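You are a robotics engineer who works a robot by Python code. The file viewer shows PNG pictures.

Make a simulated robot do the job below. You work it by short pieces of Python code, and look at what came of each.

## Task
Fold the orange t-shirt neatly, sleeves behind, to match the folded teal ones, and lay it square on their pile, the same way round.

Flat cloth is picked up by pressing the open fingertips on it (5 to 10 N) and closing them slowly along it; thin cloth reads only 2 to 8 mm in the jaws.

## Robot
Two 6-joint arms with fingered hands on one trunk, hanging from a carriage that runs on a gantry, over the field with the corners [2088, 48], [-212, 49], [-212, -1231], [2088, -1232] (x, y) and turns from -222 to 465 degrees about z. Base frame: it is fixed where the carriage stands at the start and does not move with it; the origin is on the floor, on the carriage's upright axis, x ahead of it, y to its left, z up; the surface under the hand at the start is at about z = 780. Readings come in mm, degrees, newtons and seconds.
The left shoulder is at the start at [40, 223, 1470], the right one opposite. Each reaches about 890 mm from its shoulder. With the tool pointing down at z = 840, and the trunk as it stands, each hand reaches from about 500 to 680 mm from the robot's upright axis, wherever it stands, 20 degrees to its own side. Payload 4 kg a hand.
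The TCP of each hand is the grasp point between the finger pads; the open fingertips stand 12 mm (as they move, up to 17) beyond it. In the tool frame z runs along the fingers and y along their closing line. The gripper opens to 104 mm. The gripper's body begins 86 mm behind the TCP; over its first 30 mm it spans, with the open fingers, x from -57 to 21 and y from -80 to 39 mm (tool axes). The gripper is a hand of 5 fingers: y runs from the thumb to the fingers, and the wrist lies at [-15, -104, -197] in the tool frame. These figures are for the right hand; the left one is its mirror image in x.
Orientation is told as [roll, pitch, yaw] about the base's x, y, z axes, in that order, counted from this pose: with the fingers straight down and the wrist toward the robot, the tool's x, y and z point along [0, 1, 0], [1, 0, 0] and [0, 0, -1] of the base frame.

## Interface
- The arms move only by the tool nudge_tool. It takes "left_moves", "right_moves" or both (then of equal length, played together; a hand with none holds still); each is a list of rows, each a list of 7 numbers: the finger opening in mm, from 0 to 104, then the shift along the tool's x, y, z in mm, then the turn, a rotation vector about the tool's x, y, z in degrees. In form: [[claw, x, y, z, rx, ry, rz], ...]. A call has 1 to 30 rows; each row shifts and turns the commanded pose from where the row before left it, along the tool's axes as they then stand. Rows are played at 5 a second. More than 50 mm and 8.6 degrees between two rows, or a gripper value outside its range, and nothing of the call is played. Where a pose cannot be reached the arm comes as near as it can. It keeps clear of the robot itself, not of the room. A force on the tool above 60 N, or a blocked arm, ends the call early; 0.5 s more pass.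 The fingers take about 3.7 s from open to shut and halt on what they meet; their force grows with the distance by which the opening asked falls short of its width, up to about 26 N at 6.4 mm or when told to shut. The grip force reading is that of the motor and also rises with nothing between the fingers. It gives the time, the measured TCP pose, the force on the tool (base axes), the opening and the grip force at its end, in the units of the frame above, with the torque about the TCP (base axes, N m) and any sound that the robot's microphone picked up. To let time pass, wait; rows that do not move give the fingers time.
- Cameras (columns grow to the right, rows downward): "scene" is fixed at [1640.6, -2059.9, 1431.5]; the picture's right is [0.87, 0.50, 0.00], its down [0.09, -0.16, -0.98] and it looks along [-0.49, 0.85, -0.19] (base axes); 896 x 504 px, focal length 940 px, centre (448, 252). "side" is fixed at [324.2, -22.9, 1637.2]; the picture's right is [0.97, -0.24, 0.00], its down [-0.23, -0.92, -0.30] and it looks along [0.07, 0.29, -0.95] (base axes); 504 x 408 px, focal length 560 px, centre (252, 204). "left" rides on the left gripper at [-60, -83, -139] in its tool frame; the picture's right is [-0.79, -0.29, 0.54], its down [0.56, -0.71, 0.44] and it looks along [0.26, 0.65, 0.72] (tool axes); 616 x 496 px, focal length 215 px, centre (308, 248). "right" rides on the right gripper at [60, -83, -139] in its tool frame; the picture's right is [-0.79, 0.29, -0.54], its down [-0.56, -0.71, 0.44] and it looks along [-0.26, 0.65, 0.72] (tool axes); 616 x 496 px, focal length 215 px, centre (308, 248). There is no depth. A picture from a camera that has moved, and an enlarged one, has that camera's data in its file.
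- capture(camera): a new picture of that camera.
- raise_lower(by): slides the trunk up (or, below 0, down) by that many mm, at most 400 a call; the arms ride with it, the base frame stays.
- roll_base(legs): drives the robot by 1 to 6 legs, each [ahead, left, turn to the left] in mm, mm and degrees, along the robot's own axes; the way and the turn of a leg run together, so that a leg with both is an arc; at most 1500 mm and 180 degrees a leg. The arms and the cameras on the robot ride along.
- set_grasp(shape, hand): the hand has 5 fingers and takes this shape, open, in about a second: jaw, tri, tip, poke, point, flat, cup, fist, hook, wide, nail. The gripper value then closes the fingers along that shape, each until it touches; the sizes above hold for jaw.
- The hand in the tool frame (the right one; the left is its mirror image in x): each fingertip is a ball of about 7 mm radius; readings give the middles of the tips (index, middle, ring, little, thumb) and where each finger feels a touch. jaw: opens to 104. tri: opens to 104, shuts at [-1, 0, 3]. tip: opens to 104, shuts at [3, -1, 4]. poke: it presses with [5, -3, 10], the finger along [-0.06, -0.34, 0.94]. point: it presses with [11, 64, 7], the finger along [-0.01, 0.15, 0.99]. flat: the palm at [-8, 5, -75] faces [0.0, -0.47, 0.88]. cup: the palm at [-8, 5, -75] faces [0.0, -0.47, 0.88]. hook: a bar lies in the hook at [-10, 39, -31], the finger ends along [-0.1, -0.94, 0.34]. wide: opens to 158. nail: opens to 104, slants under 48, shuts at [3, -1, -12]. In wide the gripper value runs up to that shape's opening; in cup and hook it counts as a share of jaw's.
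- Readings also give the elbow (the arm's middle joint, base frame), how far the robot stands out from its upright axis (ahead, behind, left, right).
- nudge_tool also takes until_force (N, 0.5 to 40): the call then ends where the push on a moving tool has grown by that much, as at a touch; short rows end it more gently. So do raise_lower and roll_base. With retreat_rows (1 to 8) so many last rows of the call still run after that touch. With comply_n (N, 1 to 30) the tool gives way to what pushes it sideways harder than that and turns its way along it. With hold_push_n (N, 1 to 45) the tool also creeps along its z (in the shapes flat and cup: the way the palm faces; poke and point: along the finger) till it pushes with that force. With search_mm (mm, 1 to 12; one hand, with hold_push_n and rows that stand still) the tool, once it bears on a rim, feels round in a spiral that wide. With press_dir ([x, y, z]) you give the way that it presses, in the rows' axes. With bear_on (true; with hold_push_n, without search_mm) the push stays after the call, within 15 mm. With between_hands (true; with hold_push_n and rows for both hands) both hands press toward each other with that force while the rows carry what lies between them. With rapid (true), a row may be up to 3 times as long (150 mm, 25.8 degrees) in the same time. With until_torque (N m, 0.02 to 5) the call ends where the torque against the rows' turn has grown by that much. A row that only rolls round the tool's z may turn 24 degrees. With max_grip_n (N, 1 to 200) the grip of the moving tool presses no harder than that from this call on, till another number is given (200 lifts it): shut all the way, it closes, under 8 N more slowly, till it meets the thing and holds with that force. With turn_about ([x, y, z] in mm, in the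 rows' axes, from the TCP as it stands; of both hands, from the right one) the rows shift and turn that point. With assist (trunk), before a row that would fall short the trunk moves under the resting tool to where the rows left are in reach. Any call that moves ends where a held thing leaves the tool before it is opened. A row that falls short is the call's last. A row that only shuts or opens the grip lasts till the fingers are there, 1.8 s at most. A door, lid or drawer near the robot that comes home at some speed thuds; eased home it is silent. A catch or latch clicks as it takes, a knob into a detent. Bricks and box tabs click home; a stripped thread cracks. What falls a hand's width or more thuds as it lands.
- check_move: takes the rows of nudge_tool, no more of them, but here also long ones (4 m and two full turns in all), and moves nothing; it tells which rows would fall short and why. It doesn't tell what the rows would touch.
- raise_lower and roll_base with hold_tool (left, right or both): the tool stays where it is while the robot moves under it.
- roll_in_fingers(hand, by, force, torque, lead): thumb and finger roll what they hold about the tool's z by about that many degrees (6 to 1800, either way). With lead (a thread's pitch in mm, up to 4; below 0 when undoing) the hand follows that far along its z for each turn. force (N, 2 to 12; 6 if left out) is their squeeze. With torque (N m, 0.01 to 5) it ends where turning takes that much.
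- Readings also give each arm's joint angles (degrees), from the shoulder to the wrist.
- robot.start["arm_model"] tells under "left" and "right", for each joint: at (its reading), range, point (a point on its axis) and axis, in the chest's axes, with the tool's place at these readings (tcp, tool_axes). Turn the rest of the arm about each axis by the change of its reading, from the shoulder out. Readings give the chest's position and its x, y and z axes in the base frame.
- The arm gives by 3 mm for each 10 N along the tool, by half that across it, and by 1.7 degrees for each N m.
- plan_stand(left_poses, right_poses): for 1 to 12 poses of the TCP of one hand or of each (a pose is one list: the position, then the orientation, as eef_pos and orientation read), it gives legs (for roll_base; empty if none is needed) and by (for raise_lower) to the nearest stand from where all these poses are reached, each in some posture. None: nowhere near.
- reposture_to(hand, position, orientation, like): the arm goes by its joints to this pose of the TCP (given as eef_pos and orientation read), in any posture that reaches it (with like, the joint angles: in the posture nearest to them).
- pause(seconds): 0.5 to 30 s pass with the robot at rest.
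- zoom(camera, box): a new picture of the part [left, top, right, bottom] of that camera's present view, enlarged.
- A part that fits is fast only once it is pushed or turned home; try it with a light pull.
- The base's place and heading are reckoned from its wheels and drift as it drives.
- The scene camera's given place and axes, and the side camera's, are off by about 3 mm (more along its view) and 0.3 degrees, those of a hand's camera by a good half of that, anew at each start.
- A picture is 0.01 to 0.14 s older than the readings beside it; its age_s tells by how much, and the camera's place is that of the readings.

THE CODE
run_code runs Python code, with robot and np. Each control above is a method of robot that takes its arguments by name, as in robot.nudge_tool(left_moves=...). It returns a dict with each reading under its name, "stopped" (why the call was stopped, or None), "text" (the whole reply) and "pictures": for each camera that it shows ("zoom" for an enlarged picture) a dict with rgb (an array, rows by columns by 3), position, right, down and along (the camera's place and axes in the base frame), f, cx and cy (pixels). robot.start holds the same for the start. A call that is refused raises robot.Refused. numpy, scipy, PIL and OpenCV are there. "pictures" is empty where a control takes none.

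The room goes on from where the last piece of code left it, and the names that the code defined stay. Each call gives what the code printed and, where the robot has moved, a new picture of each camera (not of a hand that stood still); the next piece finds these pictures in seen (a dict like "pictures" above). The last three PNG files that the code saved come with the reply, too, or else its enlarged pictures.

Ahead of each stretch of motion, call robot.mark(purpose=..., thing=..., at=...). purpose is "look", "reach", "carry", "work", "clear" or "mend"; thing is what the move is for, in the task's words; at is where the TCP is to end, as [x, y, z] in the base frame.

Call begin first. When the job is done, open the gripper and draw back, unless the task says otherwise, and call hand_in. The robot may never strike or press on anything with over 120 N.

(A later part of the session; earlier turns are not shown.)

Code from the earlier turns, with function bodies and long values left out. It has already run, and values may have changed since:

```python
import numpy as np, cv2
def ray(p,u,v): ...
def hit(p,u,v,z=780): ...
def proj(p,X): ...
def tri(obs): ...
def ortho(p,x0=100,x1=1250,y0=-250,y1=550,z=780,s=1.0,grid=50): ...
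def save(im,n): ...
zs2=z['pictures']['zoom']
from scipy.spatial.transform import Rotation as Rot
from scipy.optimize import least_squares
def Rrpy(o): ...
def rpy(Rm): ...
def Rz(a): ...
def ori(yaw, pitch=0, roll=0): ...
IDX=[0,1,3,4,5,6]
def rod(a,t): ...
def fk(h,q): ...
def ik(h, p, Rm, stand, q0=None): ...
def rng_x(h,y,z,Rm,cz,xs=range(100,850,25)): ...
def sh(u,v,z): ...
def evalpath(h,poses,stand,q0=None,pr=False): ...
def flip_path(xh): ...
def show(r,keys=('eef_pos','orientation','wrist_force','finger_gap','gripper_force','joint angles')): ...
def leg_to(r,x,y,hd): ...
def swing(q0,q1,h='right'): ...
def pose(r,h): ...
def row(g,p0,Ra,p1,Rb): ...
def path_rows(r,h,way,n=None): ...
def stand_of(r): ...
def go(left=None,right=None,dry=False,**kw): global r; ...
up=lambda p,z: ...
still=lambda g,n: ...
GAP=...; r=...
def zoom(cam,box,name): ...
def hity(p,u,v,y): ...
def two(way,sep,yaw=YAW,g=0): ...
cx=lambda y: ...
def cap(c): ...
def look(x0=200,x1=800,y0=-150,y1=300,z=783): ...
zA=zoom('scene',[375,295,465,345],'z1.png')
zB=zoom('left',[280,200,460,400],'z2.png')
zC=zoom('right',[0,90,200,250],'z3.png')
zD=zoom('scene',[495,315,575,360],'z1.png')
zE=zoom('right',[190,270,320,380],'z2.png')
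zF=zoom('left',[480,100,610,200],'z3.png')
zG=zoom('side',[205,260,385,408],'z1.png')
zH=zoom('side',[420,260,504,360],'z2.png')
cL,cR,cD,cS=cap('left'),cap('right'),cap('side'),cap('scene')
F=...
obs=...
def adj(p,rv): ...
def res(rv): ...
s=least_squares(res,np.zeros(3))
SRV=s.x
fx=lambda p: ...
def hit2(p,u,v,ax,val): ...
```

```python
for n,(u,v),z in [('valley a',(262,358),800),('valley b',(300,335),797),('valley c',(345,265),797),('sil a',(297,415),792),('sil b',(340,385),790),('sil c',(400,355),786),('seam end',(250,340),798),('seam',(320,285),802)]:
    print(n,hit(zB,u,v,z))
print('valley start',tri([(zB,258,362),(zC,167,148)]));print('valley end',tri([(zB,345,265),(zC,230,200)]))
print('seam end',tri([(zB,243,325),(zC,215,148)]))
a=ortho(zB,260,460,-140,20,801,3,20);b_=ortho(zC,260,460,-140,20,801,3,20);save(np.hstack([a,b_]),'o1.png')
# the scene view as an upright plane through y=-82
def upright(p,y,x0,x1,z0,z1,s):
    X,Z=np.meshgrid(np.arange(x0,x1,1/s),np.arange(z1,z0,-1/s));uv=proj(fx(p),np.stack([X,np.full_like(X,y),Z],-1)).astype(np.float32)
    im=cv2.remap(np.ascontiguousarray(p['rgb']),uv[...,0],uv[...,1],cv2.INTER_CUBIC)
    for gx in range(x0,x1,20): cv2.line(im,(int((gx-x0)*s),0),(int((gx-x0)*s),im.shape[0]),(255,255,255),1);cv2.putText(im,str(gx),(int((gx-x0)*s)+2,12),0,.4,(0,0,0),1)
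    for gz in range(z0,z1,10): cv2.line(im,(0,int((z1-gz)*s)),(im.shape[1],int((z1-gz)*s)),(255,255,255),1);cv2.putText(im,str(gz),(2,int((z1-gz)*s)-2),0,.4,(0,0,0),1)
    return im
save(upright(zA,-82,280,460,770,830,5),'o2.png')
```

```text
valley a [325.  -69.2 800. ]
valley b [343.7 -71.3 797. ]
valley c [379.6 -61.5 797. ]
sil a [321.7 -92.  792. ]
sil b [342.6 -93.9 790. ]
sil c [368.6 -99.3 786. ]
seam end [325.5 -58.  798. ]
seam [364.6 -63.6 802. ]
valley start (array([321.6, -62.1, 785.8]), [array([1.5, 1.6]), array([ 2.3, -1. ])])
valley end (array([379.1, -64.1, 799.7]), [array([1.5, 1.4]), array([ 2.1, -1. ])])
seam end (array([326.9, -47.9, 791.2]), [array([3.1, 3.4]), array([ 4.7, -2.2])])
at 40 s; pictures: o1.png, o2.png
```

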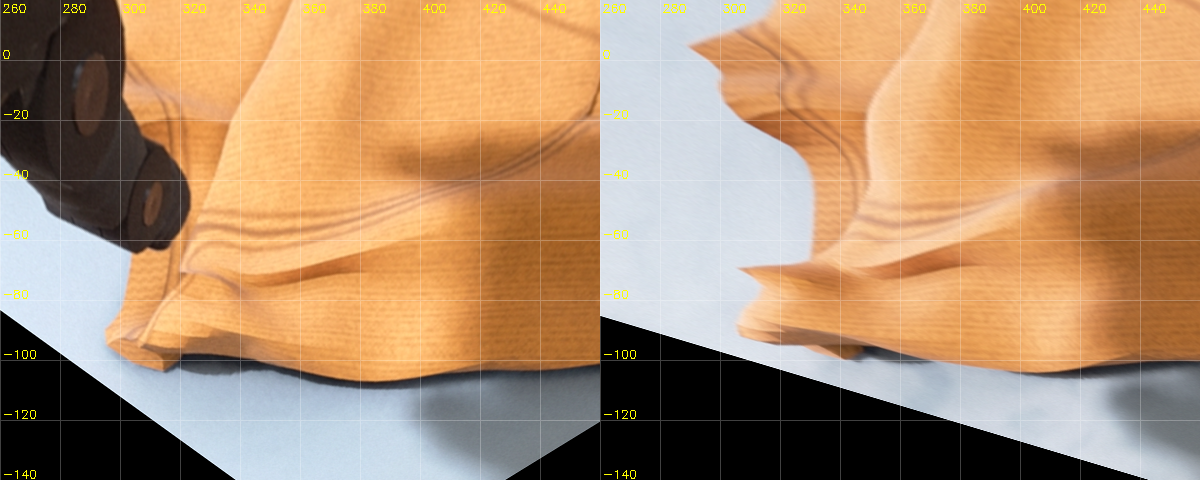

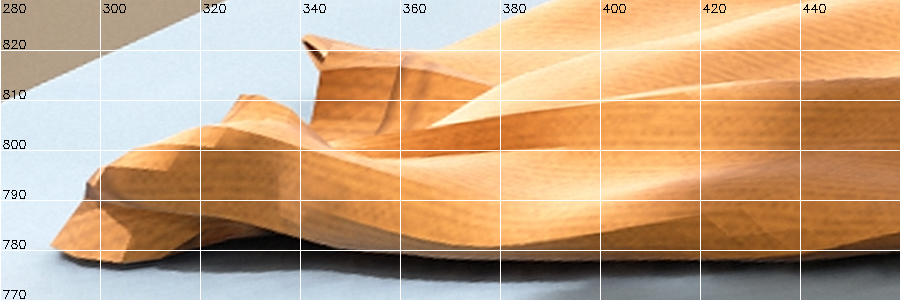

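```python
def tipat(p,Rm,loc): return np.array(p,float)-Rm@np.array(loc,float)
Rl=ori(72,-2,-2);loc=(0,34,4)
s0=np.array([352,-50,794.5]);sd=np.array([0.10,-0.995,0])
way=[(5,tipat(s0+[0,4,32],Rl,loc),Rl,54),(9,tipat(s0,Rl,loc),Rl,54),(15,tipat(s0+sd*22,Rl,loc),Rl,54)]
go(left=way+[(20,tipat(s0+sd*42,Rl,loc),Rl,54)],dry=True)
robot.mark(purpose='mend',thing='orange t-shirt',at=way[-1][1].tolist())
go(left=way)
zoom('scene',[375,285,475,345],'z1.png');zoom('right',[0,70,200,250],'z2.png');save(ortho(cap('side'),200,800,-150,300,785,1.6),'o1.png')
```

```text
left max step 16.0 3.4 (np.float64(10.6), 58, 4)
CHECK: left hand would fall short: row 5, 18, 19, 20 (row 5: the arm would meet the robot's body; short by 11.0 mm and 3.0 degrees; another posture of the arm reaches the last pose; with assist the robot looks for a place from which the rows are in reach)
left fingertips at the last pose, as now bent (base frame): [[365.0, -95.0, 795.0], [347.0, -89.0, 794.0], [329.0, -83.0, 796.0], [309.0, -76.0, 809.0], [335.0, -157.0, 798.0]]
CHECK: left hand would fall short: row 5 (row 5: the arm would meet the robot's body; short by 11.0 mm and 3.0 degrees; another posture of the arm reaches the last pose; with assist the robot looks for a place from which the rows are in reach)
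left fingertips at the last pose, as now bent (base frame): [[363.0, -75.0, 795.0], [345.0, -69.0, 794.0], [327.0, -63.0, 796.0], [307.0, -56.0, 809.0], [333.0, -137.0, 798.0]]
at 40 s; pictures: scene, side, z1.png, z2.png, o1.png
```

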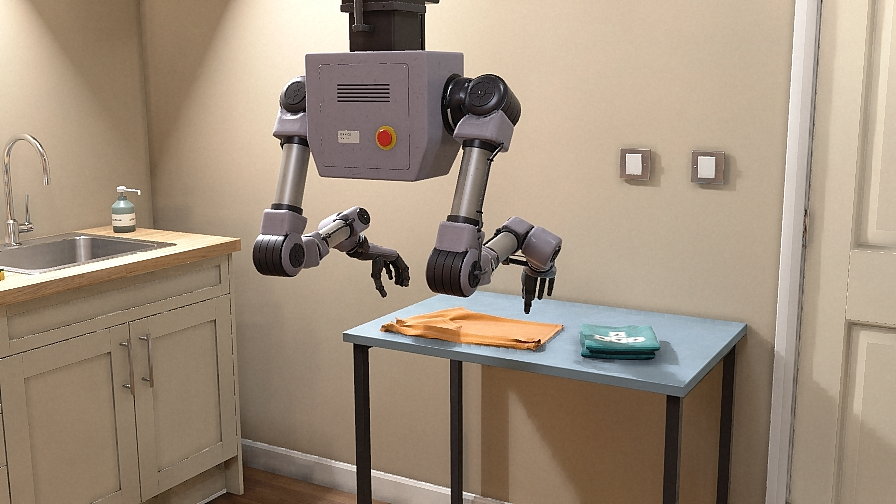

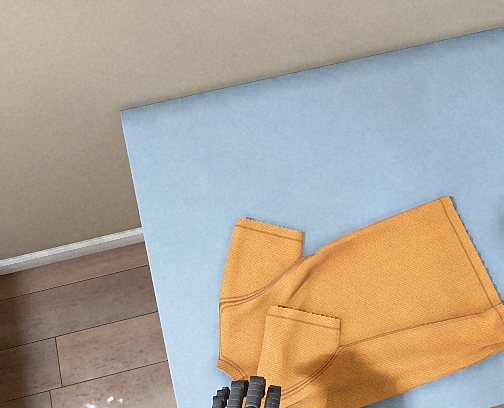

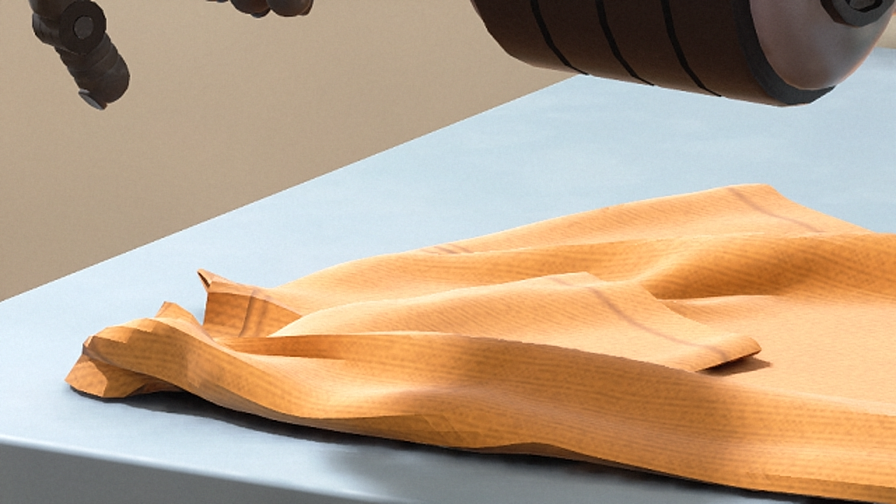

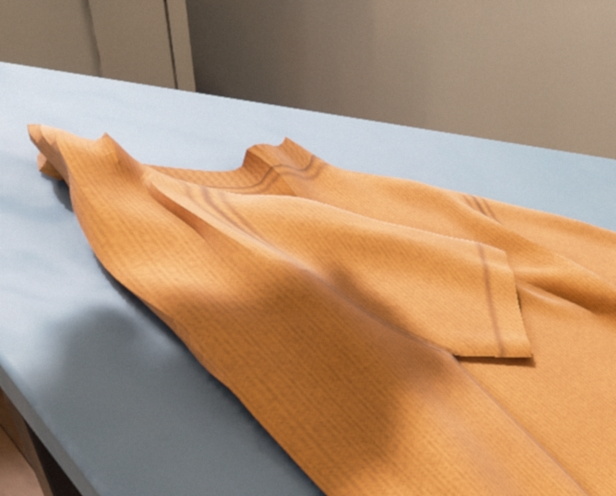

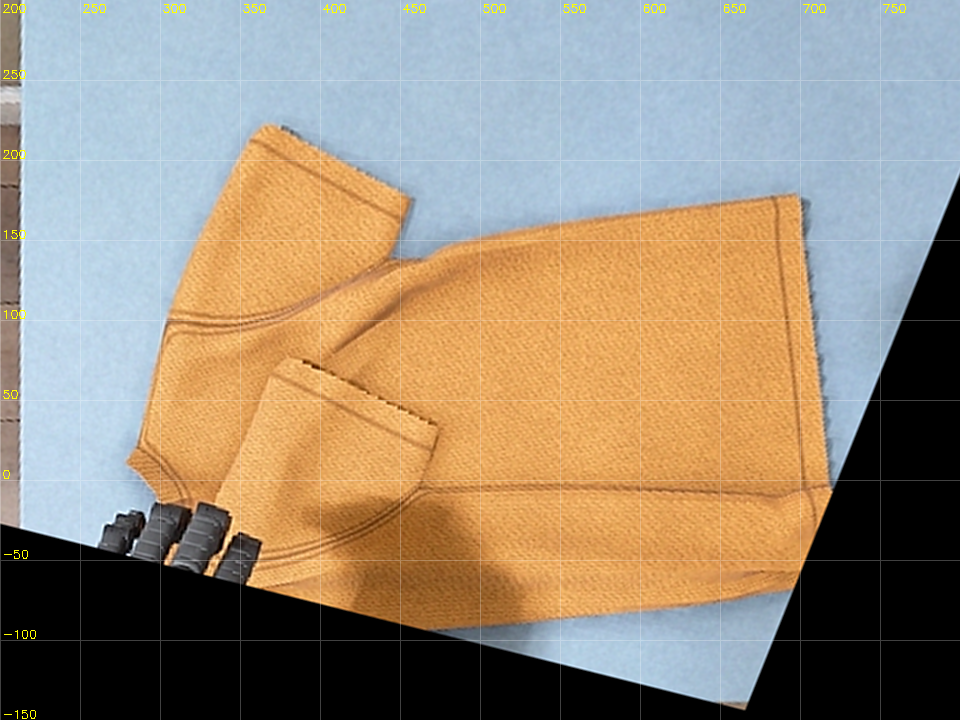

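```python
def chk(**ways):
    a={h+'_moves':path_rows(r,h,w)[0] for h,w in ways.items()}
    t=robot.check_move(**a)['text']
    return ' | '.join(l[:170] for l in t.split('\n') if 'fingertips at' not in l)
for yw,pt,ro in ((72,2,-4),(68,0,-3),(66,1,-3),(64,0,-2),(70,2,-5)):
    Rl=ori(yw,pt,ro)
    way=[(5,tipat(s0+[-2,4,32],Rl,loc),Rl,54),(9,tipat(s0,Rl,loc),Rl,54),(15,tipat(s0+sd*22,Rl,loc),Rl,54),(20,tipat(s0+sd*44,Rl,loc),Rl,54)]
    print(yw,pt,ro,chk(left=way),ik('left',way[0][1],Rl,stand_of(r))[0],ik('left',way[-1][1],Rl,stand_of(r))[0])
```

```text
72 2 -4 every row is in reach [-22.7  -8.8 117.5  13.2 -61.1 -28.7] [-30.   -9.2 116.2  15.5 -53.2 -32.6]
68 0 -3 every row is in reach [-20.9  -8.2 117.3  13.5 -65.2 -31.6] [-28.4  -8.7 116.4  15.3 -57.5 -35.3]
66 1 -3 every row is in reach [-21.1  -6.7 117.3  16.2 -64.9 -33.2] [-28.5  -7.2 116.4  18.1 -57.2 -37.1]
64 0 -2 every row is in reach [-20.3  -6.9 117.2  15.6 -66.6 -35.1] [-27.8  -7.5 116.4  17.3 -59.  -38.9]
70 2 -5 every row is in reach [-22.1  -6.8 117.4  16.3 -62.5 -29.4] [-29.4  -7.3 116.2  18.4 -54.8 -33.4]
at 40 s; pictures: scene, side
```

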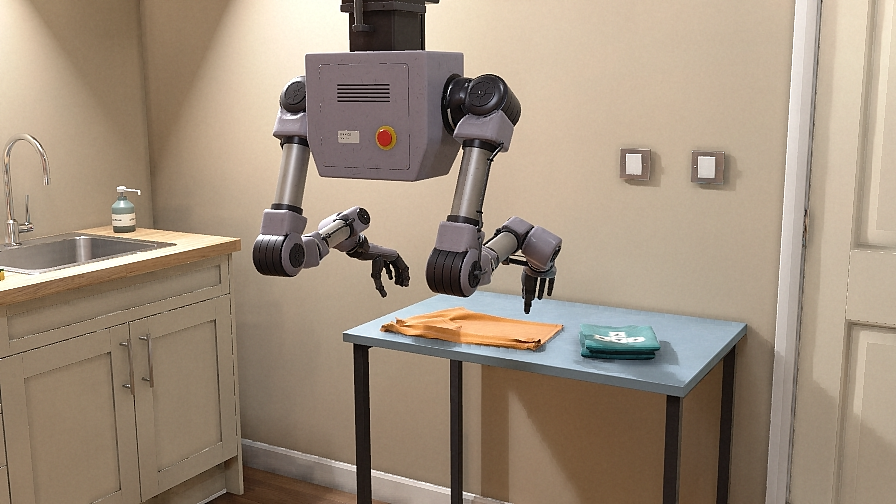

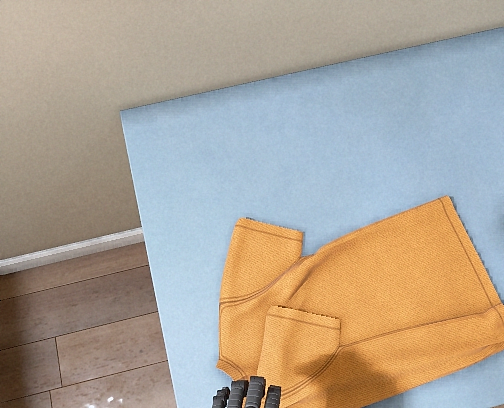

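```python
Rl=ori(69,0,-3);s0=np.array([354,-48,794.5])
way=[(5,tipat(s0+[-2,4,32],Rl,loc),Rl,54),(9,tipat(s0,Rl,loc),Rl,54),(15,tipat(s0+sd*22,Rl,loc),Rl,54)]
robot.mark(purpose='mend',thing='orange t-shirt',at=way[-1][1].tolist())
go(left=way)
zoom('scene',[375,285,475,345],'z1.png');zoom('right',[0,70,200,250],'z2.png');save(ortho(cap('side'),200,800,-150,300,785,1.6),'o1.png')
```

```text
t 43.6 stopped None base [536.1, -403.1, 93.2] chest [537.0, -405.6, 1375.0]
  left eef_pos=[ 344.1 -101.7  798.4] orientation=[-2.9 -0.4 68.8] wrist_force=[-0.5  0.5  0.1] finger_gap=52.5 gripper_force=0.1 joint angles=[-25.   -8.9   0.  114.   14.2 -57.7 -33.6]
  right eef_pos=[703.6 -54.5 897.8] orientation=[  6.8 -14.3 112.8] wrist_force=[ 0.3 -0.1  0. ] finger_gap=53.0 gripper_force=0.1 joint angles=[-28.6  -2.6   0.  129.6  24.4 -56.  -25.8]
at 44 s; pictures: scene, left, side, z1.png, z2.png, o1.png
```

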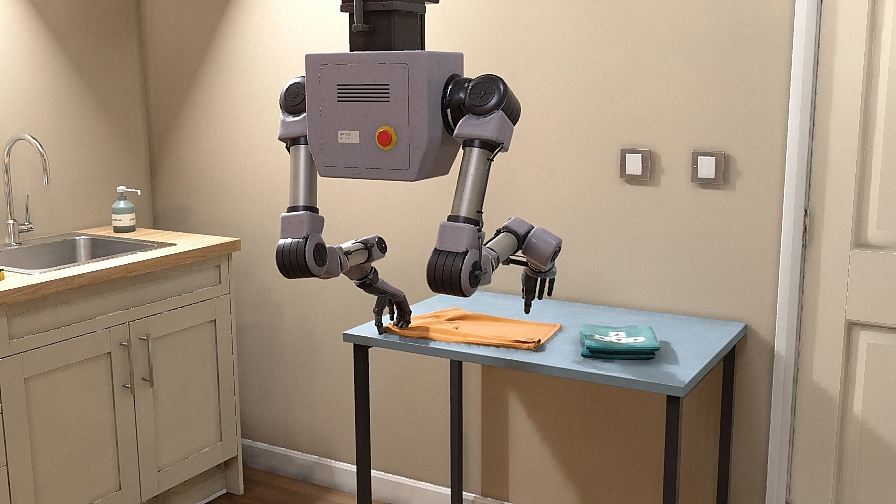

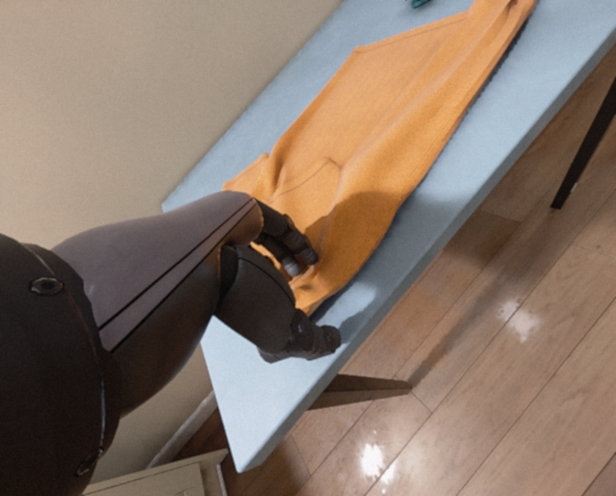

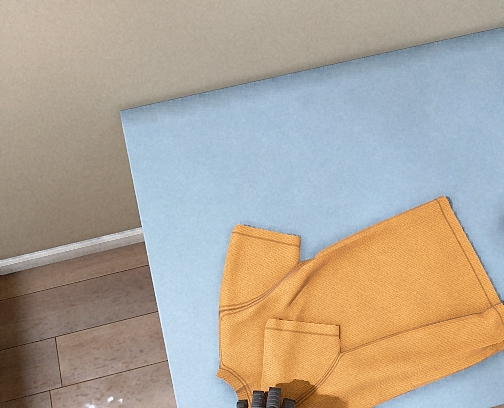

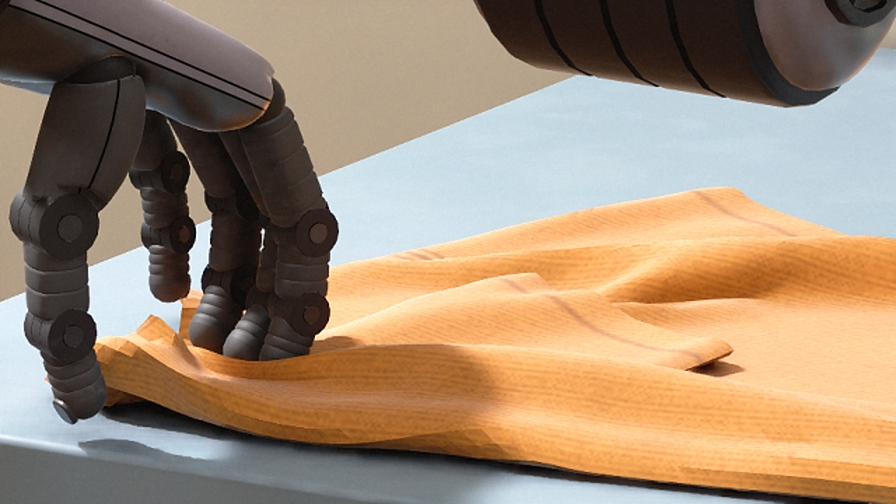

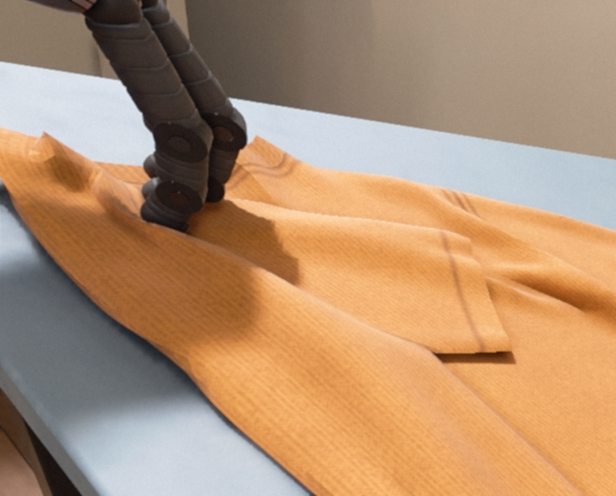

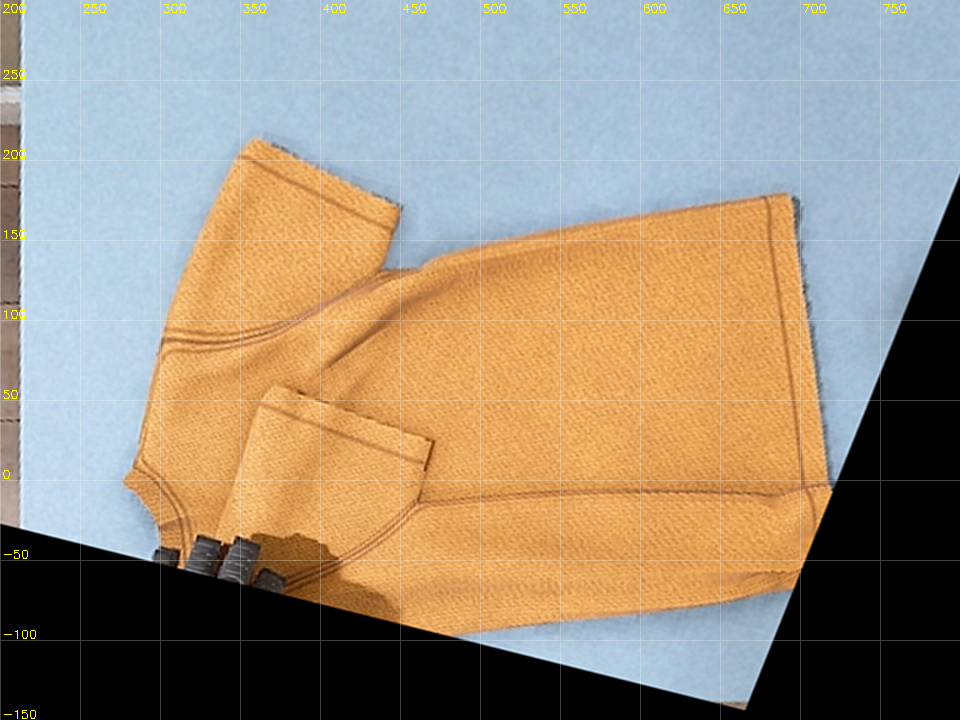

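```python
st=stand_of(r);q0=np.array(r['right_joint angles'])[IDX]
out=[]
for x in (400,430,460):
  for yw in (140,160,180,200):
    for pt in (15,28):
      for ro in (0,15,30):
        Rm=ori(yw,pt,ro);q,e,mg,P=ik('right',[x,120,792],Rm,st,np.array([20,-10,70,30,-50,-60.]))
        if e<1: out.append((x,yw,pt,ro,q.round(),P[2].round(),P[4].round()))
for o in sorted(out,key=lambda o:(o[0],-o[4][1]))[:40]: print(o)
```

```text
(400, 140, 28, 15, array([ 22., -18.,  49.,  56., -45., -77.]), array([ 643., -207., 1084.]), array([580.,  55., 908.]))
(400, 160, 28, 0, array([ 26., -18.,  45.,  55., -51., -92.]), array([ 643., -191., 1092.]), array([579.,  71., 917.]))
(400, 140, 15, 15, array([ 25., -22.,  48.,  33., -47., -57.]), array([ 619., -199., 1098.]), array([556.,  74., 945.]))
(400, 160, 15, 0, array([ 26., -23.,  47.,  31., -51., -76.]), array([ 614., -193., 1105.]), array([548.,  82., 955.]))
(430, 140, 15, 30, array([ 40., -13.,  22.,  59., -53., -67.]), array([ 665., -118., 1139.]), array([611., 114., 923.]))
(430, 140, 28, 15, array([ 20., -15.,  54.,  57., -48., -75.]), array([ 658., -216., 1074.]), array([610.,  55., 908.]))
(430, 160, 28, 0, array([ 23., -15.,  51.,  55., -54., -91.]), array([ 658., -201., 1081.]), array([609.,  71., 917.]))
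(430, 140, 15, 15, array([ 22., -20.,  54.,  34., -51., -57.]), array([ 633., -209., 1087.]), array([586.,  74., 945.]))
(430, 140, 28, 0, array([ 11., -21.,  64.,  44., -38., -78.]), array([ 627., -267., 1067.]), array([581.,  13., 917.]))
(430, 160, 15, 0, array([ 24., -21.,  53.,  32., -55., -76.]), array([ 628., -202., 1092.]), array([578.,  82., 955.]))
(460, 140, 15, 30, array([ 34., -11.,  35.,  56., -59., -62.]), array([ 679., -144., 1112.]), array([641., 114., 923.]))
(460, 140, 28, 15, array([ 18., -13.,  57.,  58., -51., -74.]), array([ 675., -223., 1066.]), array([640.,  55., 908.]))
(460, 160, 15, 15, array([ 38., -13.,  31.,  48., -62., -77.]), array([ 666., -129., 1128.]), array([623., 131., 945.]))
(460, 160, 28, 0, array([ 21., -13.,  55.,  56., -57., -90.]), array([ 674., -208., 1073.]), array([639.,  71., 917.]))
(460, 180, 15, 0, array([ 38., -14.,  32.,  44., -66., -96.]), array([ 659., -129., 1132.]), array([612., 135., 955.]))
(460, 140, 15, 15, array([ 21., -17.,  58.,  36., -54., -57.]), array([ 649., -215., 1077.]), array([616.,  74., 945.]))
(460, 140, 28, 0, array([ 10., -18.,  68.,  45., -40., -77.]), array([ 644., -273., 1059.]), array([611.,  13., 917.]))
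(460, 160, 15, 0, array([ 22., -18.,  57.,  34., -58., -76.]), array([ 643., -209., 1082.]), array([608.,  82., 955.]))
(460, 140, 15, 0, array([ 13., -23.,  66.,  21., -45., -59.]), array([ 617., -260., 1073.]), array([587.,  34., 955.]))
at 44 s; pictures: none, as the robot has not moved
```

```python
Ra_=ori(150,22,12);tl=(0,-12,3)
an=np.array([458,78,789.])
wayR=[(8,tipat(an+[50,-15,60],ori(142,21,11),tl),ori(142,21,11),20),(13,tipat(an+[0,0,12],Ra_,tl),Ra_,10)]
print(chk(right=wayR+[(15,tipat(an+[0,0,-3],Ra_,tl),Ra_,10)]))
robot.mark(purpose='mend',thing='orange t-shirt',at=tipat(an,Ra_,tl).tolist())
if go(right=wayR):
    p,_=pose(r,'right')
    go(right=[(10,p+[0,0,-20],Ra_,10)],until_force=3)
    print(r['right_fingertips'])
```

```text
right hand would fall short: row 2, 3, 4, 5, 6 (row 2: the arm would meet the robot's body; short by 12.0 mm and 1.0 degrees; another posture of the arm reaches the last 
CHECK: right hand would fall short: row 2, 3, 4, 5, 6 (row 2: the arm would meet the robot's body; short by 12.0 mm and 1.0 degrees; another posture of the arm reaches the last pose; with assist the robot looks for a place from which the rows are in reach)
right fingertips at the last pose, as now bent (base frame): [[416.0, 91.0, 818.0], [424.0, 108.0, 815.0], [433.0, 125.0, 815.0], [447.0, 143.0, 821.0], [476.0, 67.0, 792.0]]
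at 44 s; pictures: scene, side
```

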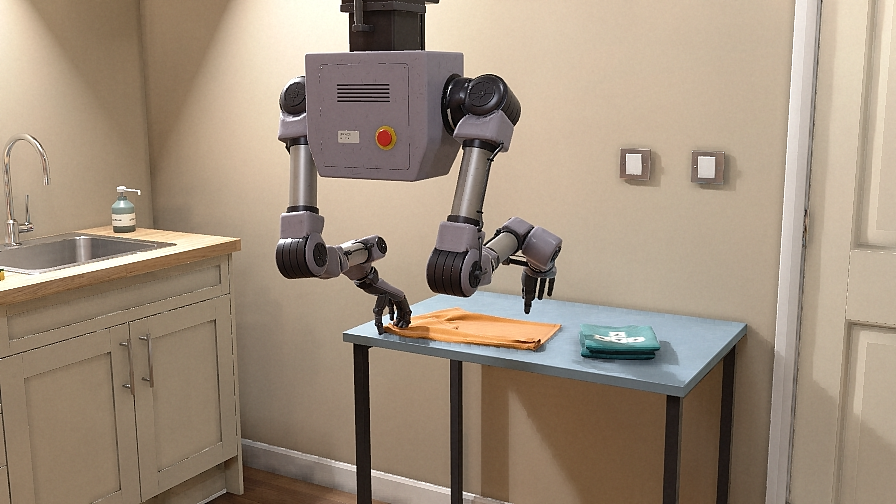

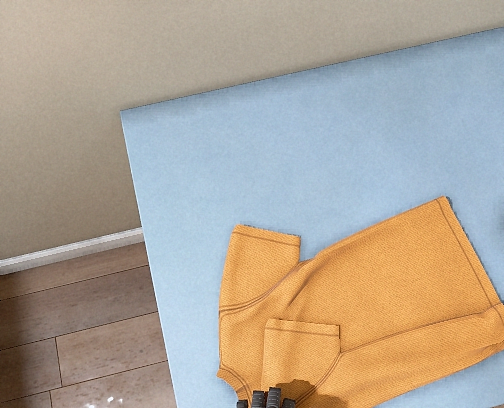

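```python
def fkw(h,q,st):
    p,Rm,_=fk(h,q);Rb=Rz(st[2]);return Rb@p+[st[0],st[1],st[3]],Rb@Rm
def jway(h,p,Rm,n,g,seed=None,t0=0,qa=None,lift=0):
    st=stand_of(r);qa=np.array(r[h+'_joint angles'])[IDX] if qa is None else qa
    qb,e,mg,_=ik(h,p,Rm,st,qa if seed is None else np.array(seed,float));assert e<1,(e,qb)
    W=[]
    for t in range(2,n-1,2):
        s=t/n;s=0.5*s+0.5*(3*s*s-2*s**3);a,B=fkw(h,qa+(qb-qa)*s,st)
        W.append((t0+t,a+[0,0,lift*np.sin(np.pi*s)],B,GAP[h]+(g-GAP[h])*s))
    return W+[(t0+n,np.array(p,float),Rm,g)]
wayR=jway('right',tipat(an+[6,-3,32],Ra_,tl),Ra_,13,12,[20,-10,60,50,-55,-80])+[(16,tipat(an+[0,0,10],Ra_,tl),Ra_,10)]
print([w_[1].round() for w_ in wayR]);go(right=wayR,dry=True)
if go(right=wayR):
    p,_=pose(r,'right')
    go(right=[(9,p+[0,0,-18],Ra_,10)],until_force=3)
    print(r['right_fingertips'])
```

```text
[array([685., -37., 875.]), array([655., -13., 849.]), array([612.,  16., 828.]), array([561.,  43., 817.]), array([511.,  64., 818.]), array([456.,  81., 828.]), array([450.,  84., 806.])]
right max step 29.4 4.0 (np.float64(5.1), 56, 5)
CHECK: right hand would fall short: row 8, 9, 10, 11, 12 (row 8: the arm would meet the robot's body; short by 19.0 mm and 3.0 degrees; another posture of the arm reaches the last pose; with assist the robot looks for a place from which the rows are in reach)
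right fingertips at the last pose, as now bent (base frame): [[416.0, 91.0, 817.0], [424.0, 108.0, 813.0], [433.0, 124.0, 813.0], [447.0, 143.0, 819.0], [475.0, 67.0, 790.0]]
CHECK: right hand would fall short: row 8, 9, 10, 11, 12 (row 8: the arm would meet the robot's body; short by 19.0 mm and 3.0 degrees; another posture of the arm reaches the last pose; with assist the robot looks for a place from which the rows are in reach)
right fingertips at the last pose, as now bent (base frame): [[416.0, 91.0, 817.0], [424.0, 108.0, 813.0], [433.0, 124.0, 813.0], [447.0, 143.0, 819.0], [475.0, 67.0, 790.0]]
at 44 s; pictures: scene, side
```

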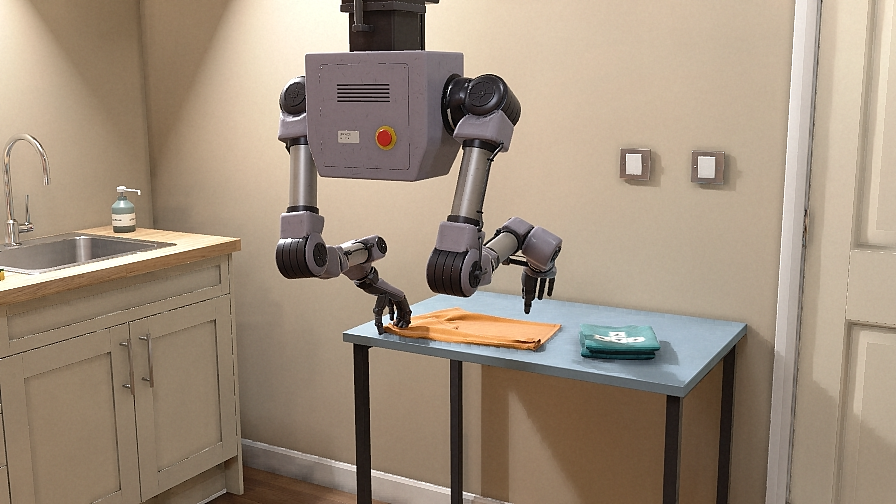

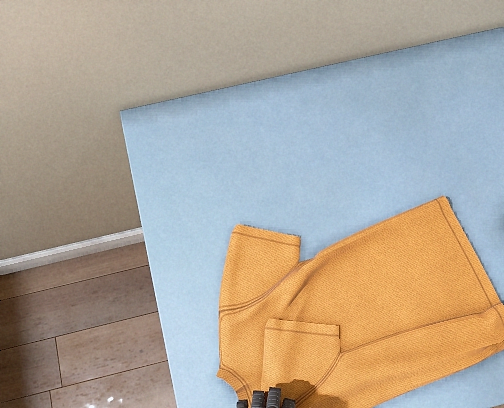

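```python
rows,poses=path_rows(r,'right',wayR);q=np.array(r['right_joint angles'])[IDX];st=stand_of(r)
for i,(p,Rm) in enumerate(poses):
    q,e,mg,_=ik('right',p,Rm,st,q);print(i+1,q)
import re
q0=np.array(r['right_joint angles'])[IDX]
def probe(q1):
    qa=np.array([q1,0,80,20,-55,-30.]);Q=[q0+(qa-q0)*s for s in np.linspace(0,1,7)[1:]]
    v=np.arange(-6,-23.5,-1.);Q+=[np.array([q1,a,80,20,-55,-30.]) for a in v]
    p0,Ra=pose(r,'right');rows=[]
    for q in Q:
        p1,Rb=fkw('right',q,st);rows.append(row(50,p0,Ra,p1,Rb));p0,Ra=p1,Rb
    t=robot.check_move(right_moves=rows)['text'];m=re.search(r'fall short: row (\d+)',t)
    return None if not m else (Q[int(m.group(1))-1][1],t[t.find('('):][:70])
for q1 in (-10,0,10,20,25,30,35,40,50): print(q1,probe(q1))
```

```text
1 [-26.6  -3.  126.9  25.5 -56.4 -27.7]
2 [-24.2  -4.2 123.6  26.2 -57.  -30.1]
3 [-21.1  -5.2 119.5  27.8 -57.8 -33.2]
4 [-17.7  -6.6 114.9  28.8 -58.5 -36.4]
5 [-14.   -7.9 109.9  30.6 -59.4 -40.1]
6 [-10.2  -9.5 104.7  31.8 -60.3 -43.7]
7 [ -6.2 -10.8  99.3  33.6 -61.1 -47.7]
8 [ -2.4 -12.3  94.2  34.9 -62.1 -51.2]
9 [  1.3 -13.8  89.4  36.2 -63.  -54.7]
10 [  4.7 -15.   84.5  37.8 -63.8 -58.2]
11 [  7.5 -16.5  80.7  38.3 -64.1 -60.7]
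12 [ 10.1 -17.7  77.3  39.  -64.6 -62.9]
13 [ 12.2 -17.8  74.4  40.8 -65.5 -65.4]
14 [ 12.8 -17.9  73.1  40.9 -64.8 -65.8]
15 [ 13.5 -17.6  70.7  41.7 -63.4 -67. ]
16 [ 14.4 -17.1  67.5  43.1 -61.7 -68.7]
-10 (np.float64(-12.0), "(row 13: the arm would meet the robot's body; short by 7.0 mm and 1.0 ")
0 (np.float64(-12.0), "(row 13: the arm would meet the robot's body; short by 7.0 mm and 1.0 ")
10 (np.float64(-12.0), "(row 13: the arm would meet the robot's body; short by 10.0 mm and 1.0")
20 (np.float64(-13.0), "(row 14: the arm would meet the robot's body; short by 13.0 mm and 1.0")
25 (np.float64(-15.0), "(row 16: the arm would meet the robot's body; short by 13.0 mm and 1.0")
30 (np.float64(-17.0), "(row 18: the arm would meet the robot's body; short by 14.0 mm and 1.0")
35 (np.float64(-18.0), "(row 19: the arm would meet the robot's body; short by 6.0 mm and 1.0 ")
40 (np.float64(-20.0), "(row 21: the arm would meet the robot's body; short by 9.0 mm and 1.0 ")
50 (np.float64(-23.0), "(row 24: the arm would meet the robot's body; short by 6.0 mm and 1.0 ")
at 44 s; pictures: scene, side
```

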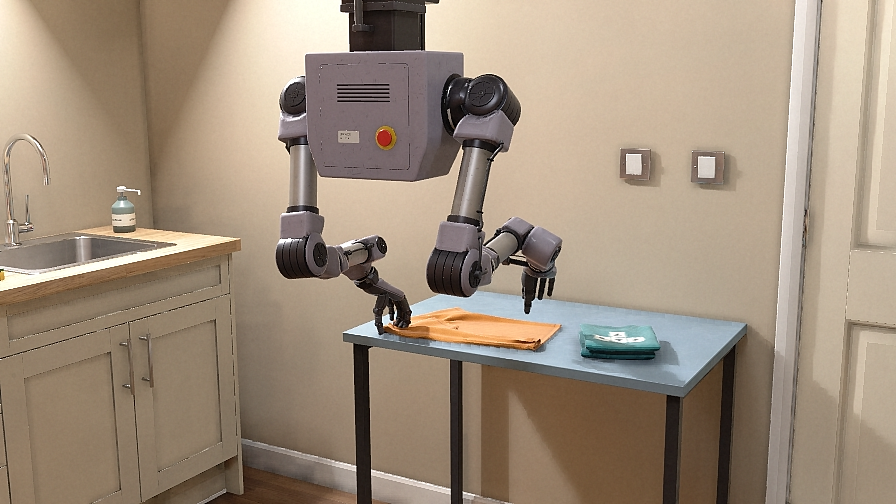

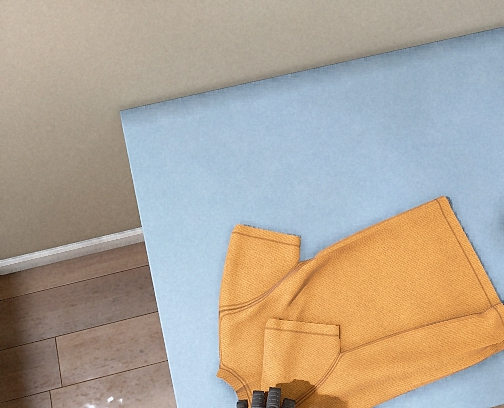

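```python
lim=lambda q1:np.interp(q1,[-40,-25,-10,15,20,25,30,35,40,50],[-8.5,-10,-11,-11,-12,-14,-16,-17,-19,-22])
_ik=ik
def ik(h,p,Rm,stand,q0=None):
    q,e,mg,P=_ik(h,p,Rm,stand,q0);return q,e,min(mg,q[1]-lim(q[0])),P
out=[]
for x,y in ((455,75),(470,80),(485,80),(490,105),(505,90),(520,90),(410,125),(430,170)):
  best=[]
  for yw in (145,160,175,190):
    for pt in (10,20,28):
      for ro in (5,15,25):
        Rm=ori(yw,pt,ro);q,e,mg,P=ik('right',tipat([x,y,789],Rm,tl),Rm,st,np.array([20,-10,70,30,-50,-60.]))
        if e<1 and mg>1.5: best.append((pt+ro,yw,pt,ro,round(mg,1),q.round()))
  print(x,y,[b[1:] for b in sorted(best,key=lambda b:b[0])[:2]])
```

```text
455 75 [(175, 28, 5, np.float64(2.2), array([ 27., -13.,  46.,  57., -72., -95.])), (160, 10, 25, np.float64(3.1), array([ 38., -15.,  29.,  44., -68., -69.]))]
470 80 [(175, 10, 15, np.float64(2.8), array([ 39., -16.,  29.,  39., -72., -81.])), (175, 28, 5, np.float64(4.0), array([ 27., -11.,  46.,  58., -73., -95.]))]
485 80 [(175, 10, 15, np.float64(3.0), array([ 37., -15.,  34.,  39., -75., -81.])), (190, 20, 5, np.float64(8.4), array([  44.,  -12.,   19.,   51.,  -75., -106.]))]
490 105 [(160, 10, 15, np.float64(2.3), array([ 32., -14.,  44.,  39., -68., -69.])), (175, 20, 5, np.float64(5.1), array([ 32., -11.,  42.,  50., -72., -91.]))]
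505 90 [(190, 10, 5, np.float64(4.0), array([ 38., -14.,  34.,  37., -79., -96.])), (175, 10, 15, np.float64(6.3), array([ 40., -13.,  30.,  41., -75., -83.]))]
520 90 [(190, 10, 5, np.float64(4.6), array([ 36., -13.,  38.,  37., -81., -96.])), (160, 10, 15, np.float64(2.3), array([ 26., -12.,  55.,  39., -73., -68.]))]
410 125 []
430 170 []
at 44 s; pictures: none, as the robot has not moved
```

```python
def jway(h,p,Rm,n,g,seed=None,t0=0,qa=None,lift=0,lag=1):
    st=stand_of(r);qa=np.array(r[h+'_joint angles'])[IDX] if qa is None else qa
    qb,e,mg,_=ik(h,p,Rm,st,qa if seed is None else np.array(seed,float));assert e<1,(e,qb)
    W=[]
    for t in range(2,n-1,2):
        s=t/n;s=0.5*s+0.5*(3*s*s-2*s**3);q=qa+(qb-qa)*s;q[1]=qa[1]+(qb[1]-qa[1])*s**lag
        a,B=fkw(h,q,st)
        W.append((t0+t,a+[0,0,lift*np.sin(np.pi*s)],B,GAP[h]+(g-GAP[h])*s))
    return W+[(t0+n,np.array(p,float),Rm,g)]
Ra_=ori(175,10,15);an=np.array([473,80,789.])
wayR=jway('right',tipat(an+[12,0,32],Ra_,tl),Ra_,15,16,[38,-15,35,39,-72,-80],lift=35,lag=2.5)+[(18,tipat(an+[0,0,10],Ra_,tl),Ra_,16)]
print([w_[1].round() for w_ in wayR]);go(right=wayR,dry=True)
robot.mark(purpose='mend',thing='orange t-shirt',at=tipat(an,Ra_,tl).tolist())
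if go(right=wayR):
    p,_=pose(r,'right')
    go(right=[(8,p+[0,0,-16],Ra_,16)],until_force=3)
    print(r['right_fingertips'])
```

```text
[array([695., -37., 877.]), array([684., -12., 853.]), array([665.,  17., 832.]), array([634.,  45., 817.]), array([590.,  68., 809.]), array([538.,  81., 812.]), array([474.,  82., 826.]), array([462.,  82., 804.])]
right max step 27.0 5.5 (np.float64(-0.3), 58, 7)
CHECK: right hand would fall short: row 13, 14 (row 13: the arm would meet the robot's body; short by 8.0 mm and 1.0 degrees; another posture of the arm reaches the last pose; with assist the robot looks for a place from which the rows are in reach)
right fingertips at the last pose, as now bent (base frame): [[426.0, 74.0, 808.0], [427.0, 93.0, 803.0], [429.0, 112.0, 802.0], [432.0, 135.0, 808.0], [495.0, 78.0, 794.0]]
CHECK: right hand would fall short: row 13, 14 (row 13: the arm would meet the robot's body; short by 8.0 mm and 1.0 degrees; another posture of the arm reaches the last pose; with assist the robot looks for a place from which the rows are in reach)
right fingertips at the last pose, as now bent (base frame): [[426.0, 74.0, 808.0], [427.0, 93.0, 803.0], [429.0, 112.0, 802.0], [432.0, 135.0, 808.0], [495.0, 78.0, 794.0]]
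at 44 s; pictures: scene, side
```

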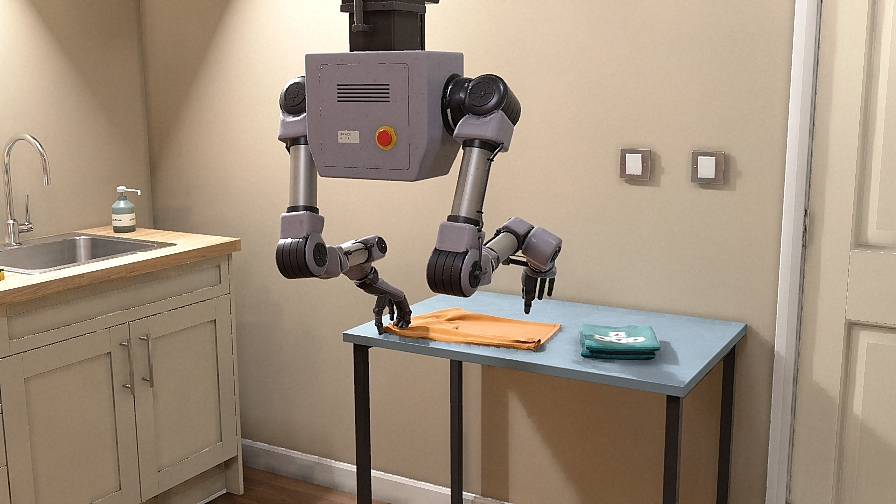

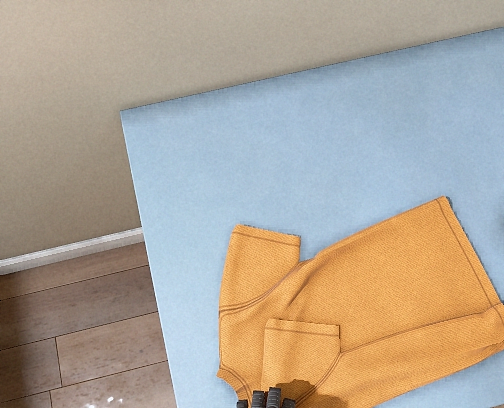

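```python
an=np.array([476,82,789.])
wayR=[(6,np.array([665,60,885.]),ori(145,14,12),34),(12,np.array([545,98,850.]),ori(175,12,16),18),(15,tipat(an+[14,4,32],Ra_,tl),Ra_,16),(18,tipat(an+[0,0,10],Ra_,tl),Ra_,16)]
go(right=wayR,dry=True)
robot.mark(purpose='mend',thing='orange t-shirt',at=tipat(an,Ra_,tl).tolist())
if go(right=wayR):
    p,_=pose(r,'right')
    go(right=[(8,p+[0,0,-16],Ra_,16)],until_force=3)
    print(r['right_fingertips'])
```

```text
right max step 27.2 5.6 (np.float64(1.1), 59, 10)
CHECK: every row is in reach
right fingertips at the last pose, as now bent (base frame): [[429.0, 76.0, 807.0], [430.0, 95.0, 803.0], [431.0, 114.0, 801.0], [434.0, 137.0, 807.0], [497.0, 80.0, 794.0]]
t 47.7 stopped None base [536.1, -403.1, 93.2] chest [537.0, -405.5, 1375.0]
  left eef_pos=[ 344.2 -101.3  798.5] orientation=[-2.9 -0.4 68.8] wrist_force=[-0.6  0.  -0.3] finger_gap=52.5 gripper_force=0.1 joint angles=[-25.   -8.9   0.  114.   14.2 -57.7 -33.6]
  right eef_pos=[463.8  83.  803.2] orientation=[ 15.4 -10.  175.3] wrist_force=[-0.4  0.4  0.6] finger_gap=16.8 gripper_force=0.0 joint angles=[ 37.6 -15.9   0.   34.5  38.  -75.5 -79.2]
t 49.4 stopped stopped in row 6 (right hand): the force on the tool changed by as much as was asked; the commanded pose now lies on the row's line, as far along as the tool got base [536.1, -403.1, 93.2] chest [537.0, -405.4, 1375.0]
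  left eef_pos=[ 344.2 -101.1  798.5] orientation=[-2.9 -0.4 68.8] wrist_force=[-0.3 -0.2  0. ] finger_gap=52.5 gripper_force=0.2 joint angles=[-24.9  -8.9   0.  114.   14.2 -57.7 -33.6]
  right eef_pos=[463.6  84.2 795.8] orientation=[ 15.4 -10.  174.7] wrist_force=[-0.4 -0.4  1.3] finger_gap=17.2 gripper_force=0.1 joint angles=[ 39.9 -15.5   0.   28.7  39.5 -72.4 -81.2]
[[7.0, 15.1, 4.2], [-11.2, 14.2, 2.7], [-27.1, 15.6, 0.0], [-47.0, 16.6, -11.4], [0.2, -15.2, 3.3]]
at 49 s; pictures: scene, right, side
```

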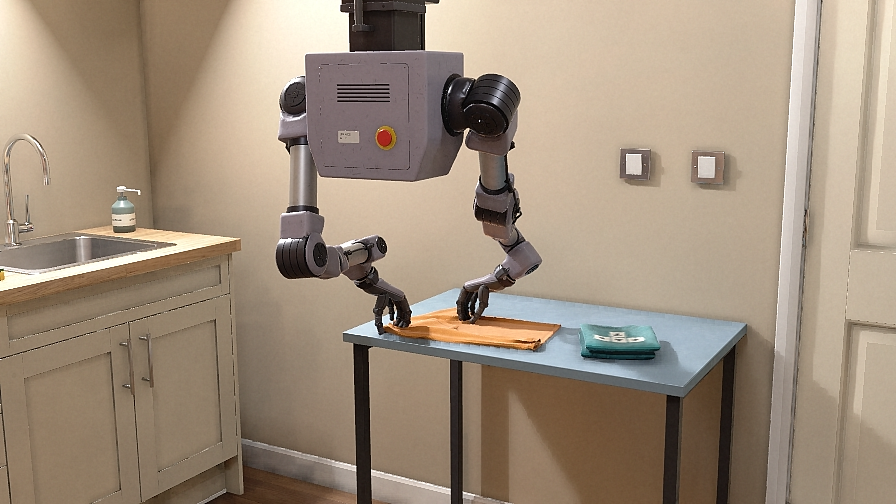

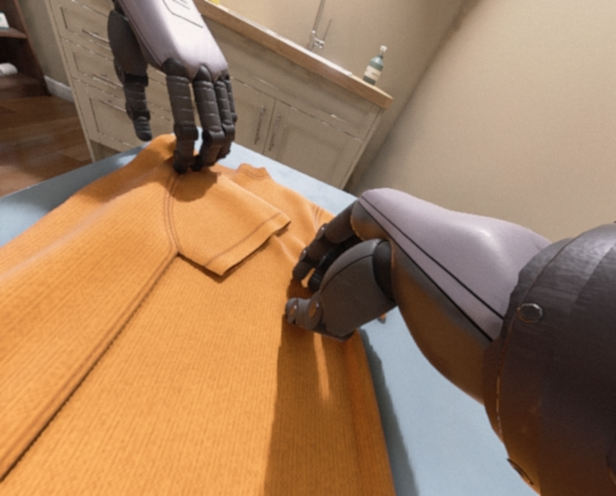

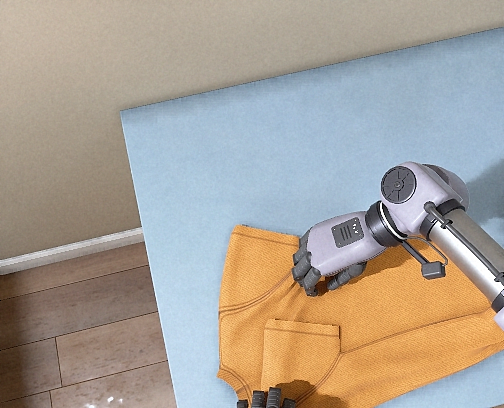

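```python
pL,RL=pose(r,'left');pR,RR=pose(r,'right')
sd=np.array([0.14,-0.99,0])
robot.mark(purpose='mend',thing='orange t-shirt',at=(pL+sd*20).tolist())
go(left=[(2,pL,RL,54),(9,pL+sd*20+[0,0,0.7],RL,54)],right=[(2,pR+[0,0,-2.2],RR,16),(9,pR+[0,0,-2.2],RR,16)])
zoom('scene',[365,285,475,350],'z1.png');zoom('right',[100,110,280,250],'z2.png');save(ortho(cap('side'),200,800,-150,300,785,1.6),'o1.png')
```

```text
t 51.5 stopped None base [536.1, -403.1, 93.2] chest [536.8, -405.4, 1375.0]
  left eef_pos=[ 346.6 -120.4  799.3] orientation=[-2.9 -0.5 68.8] wrist_force=[-0.7  0.2 -0.2] finger_gap=52.5 gripper_force=0.1 joint angles=[-28.2  -9.6   0.  116.1  14.4 -56.8 -34.8]
  right eef_pos=[462.3  84.2 794.6] orientation=[ 14.8 -10.1 175. ] wrist_force=[-1.4  0.7  4. ] finger_gap=11.5 gripper_force=0.4 joint angles=[ 39.6 -15.6   0.   29.1  39.3 -72.1 -81.6]
at 52 s; pictures: scene, right, left, side, z1.png, z2.png, o1.png
```

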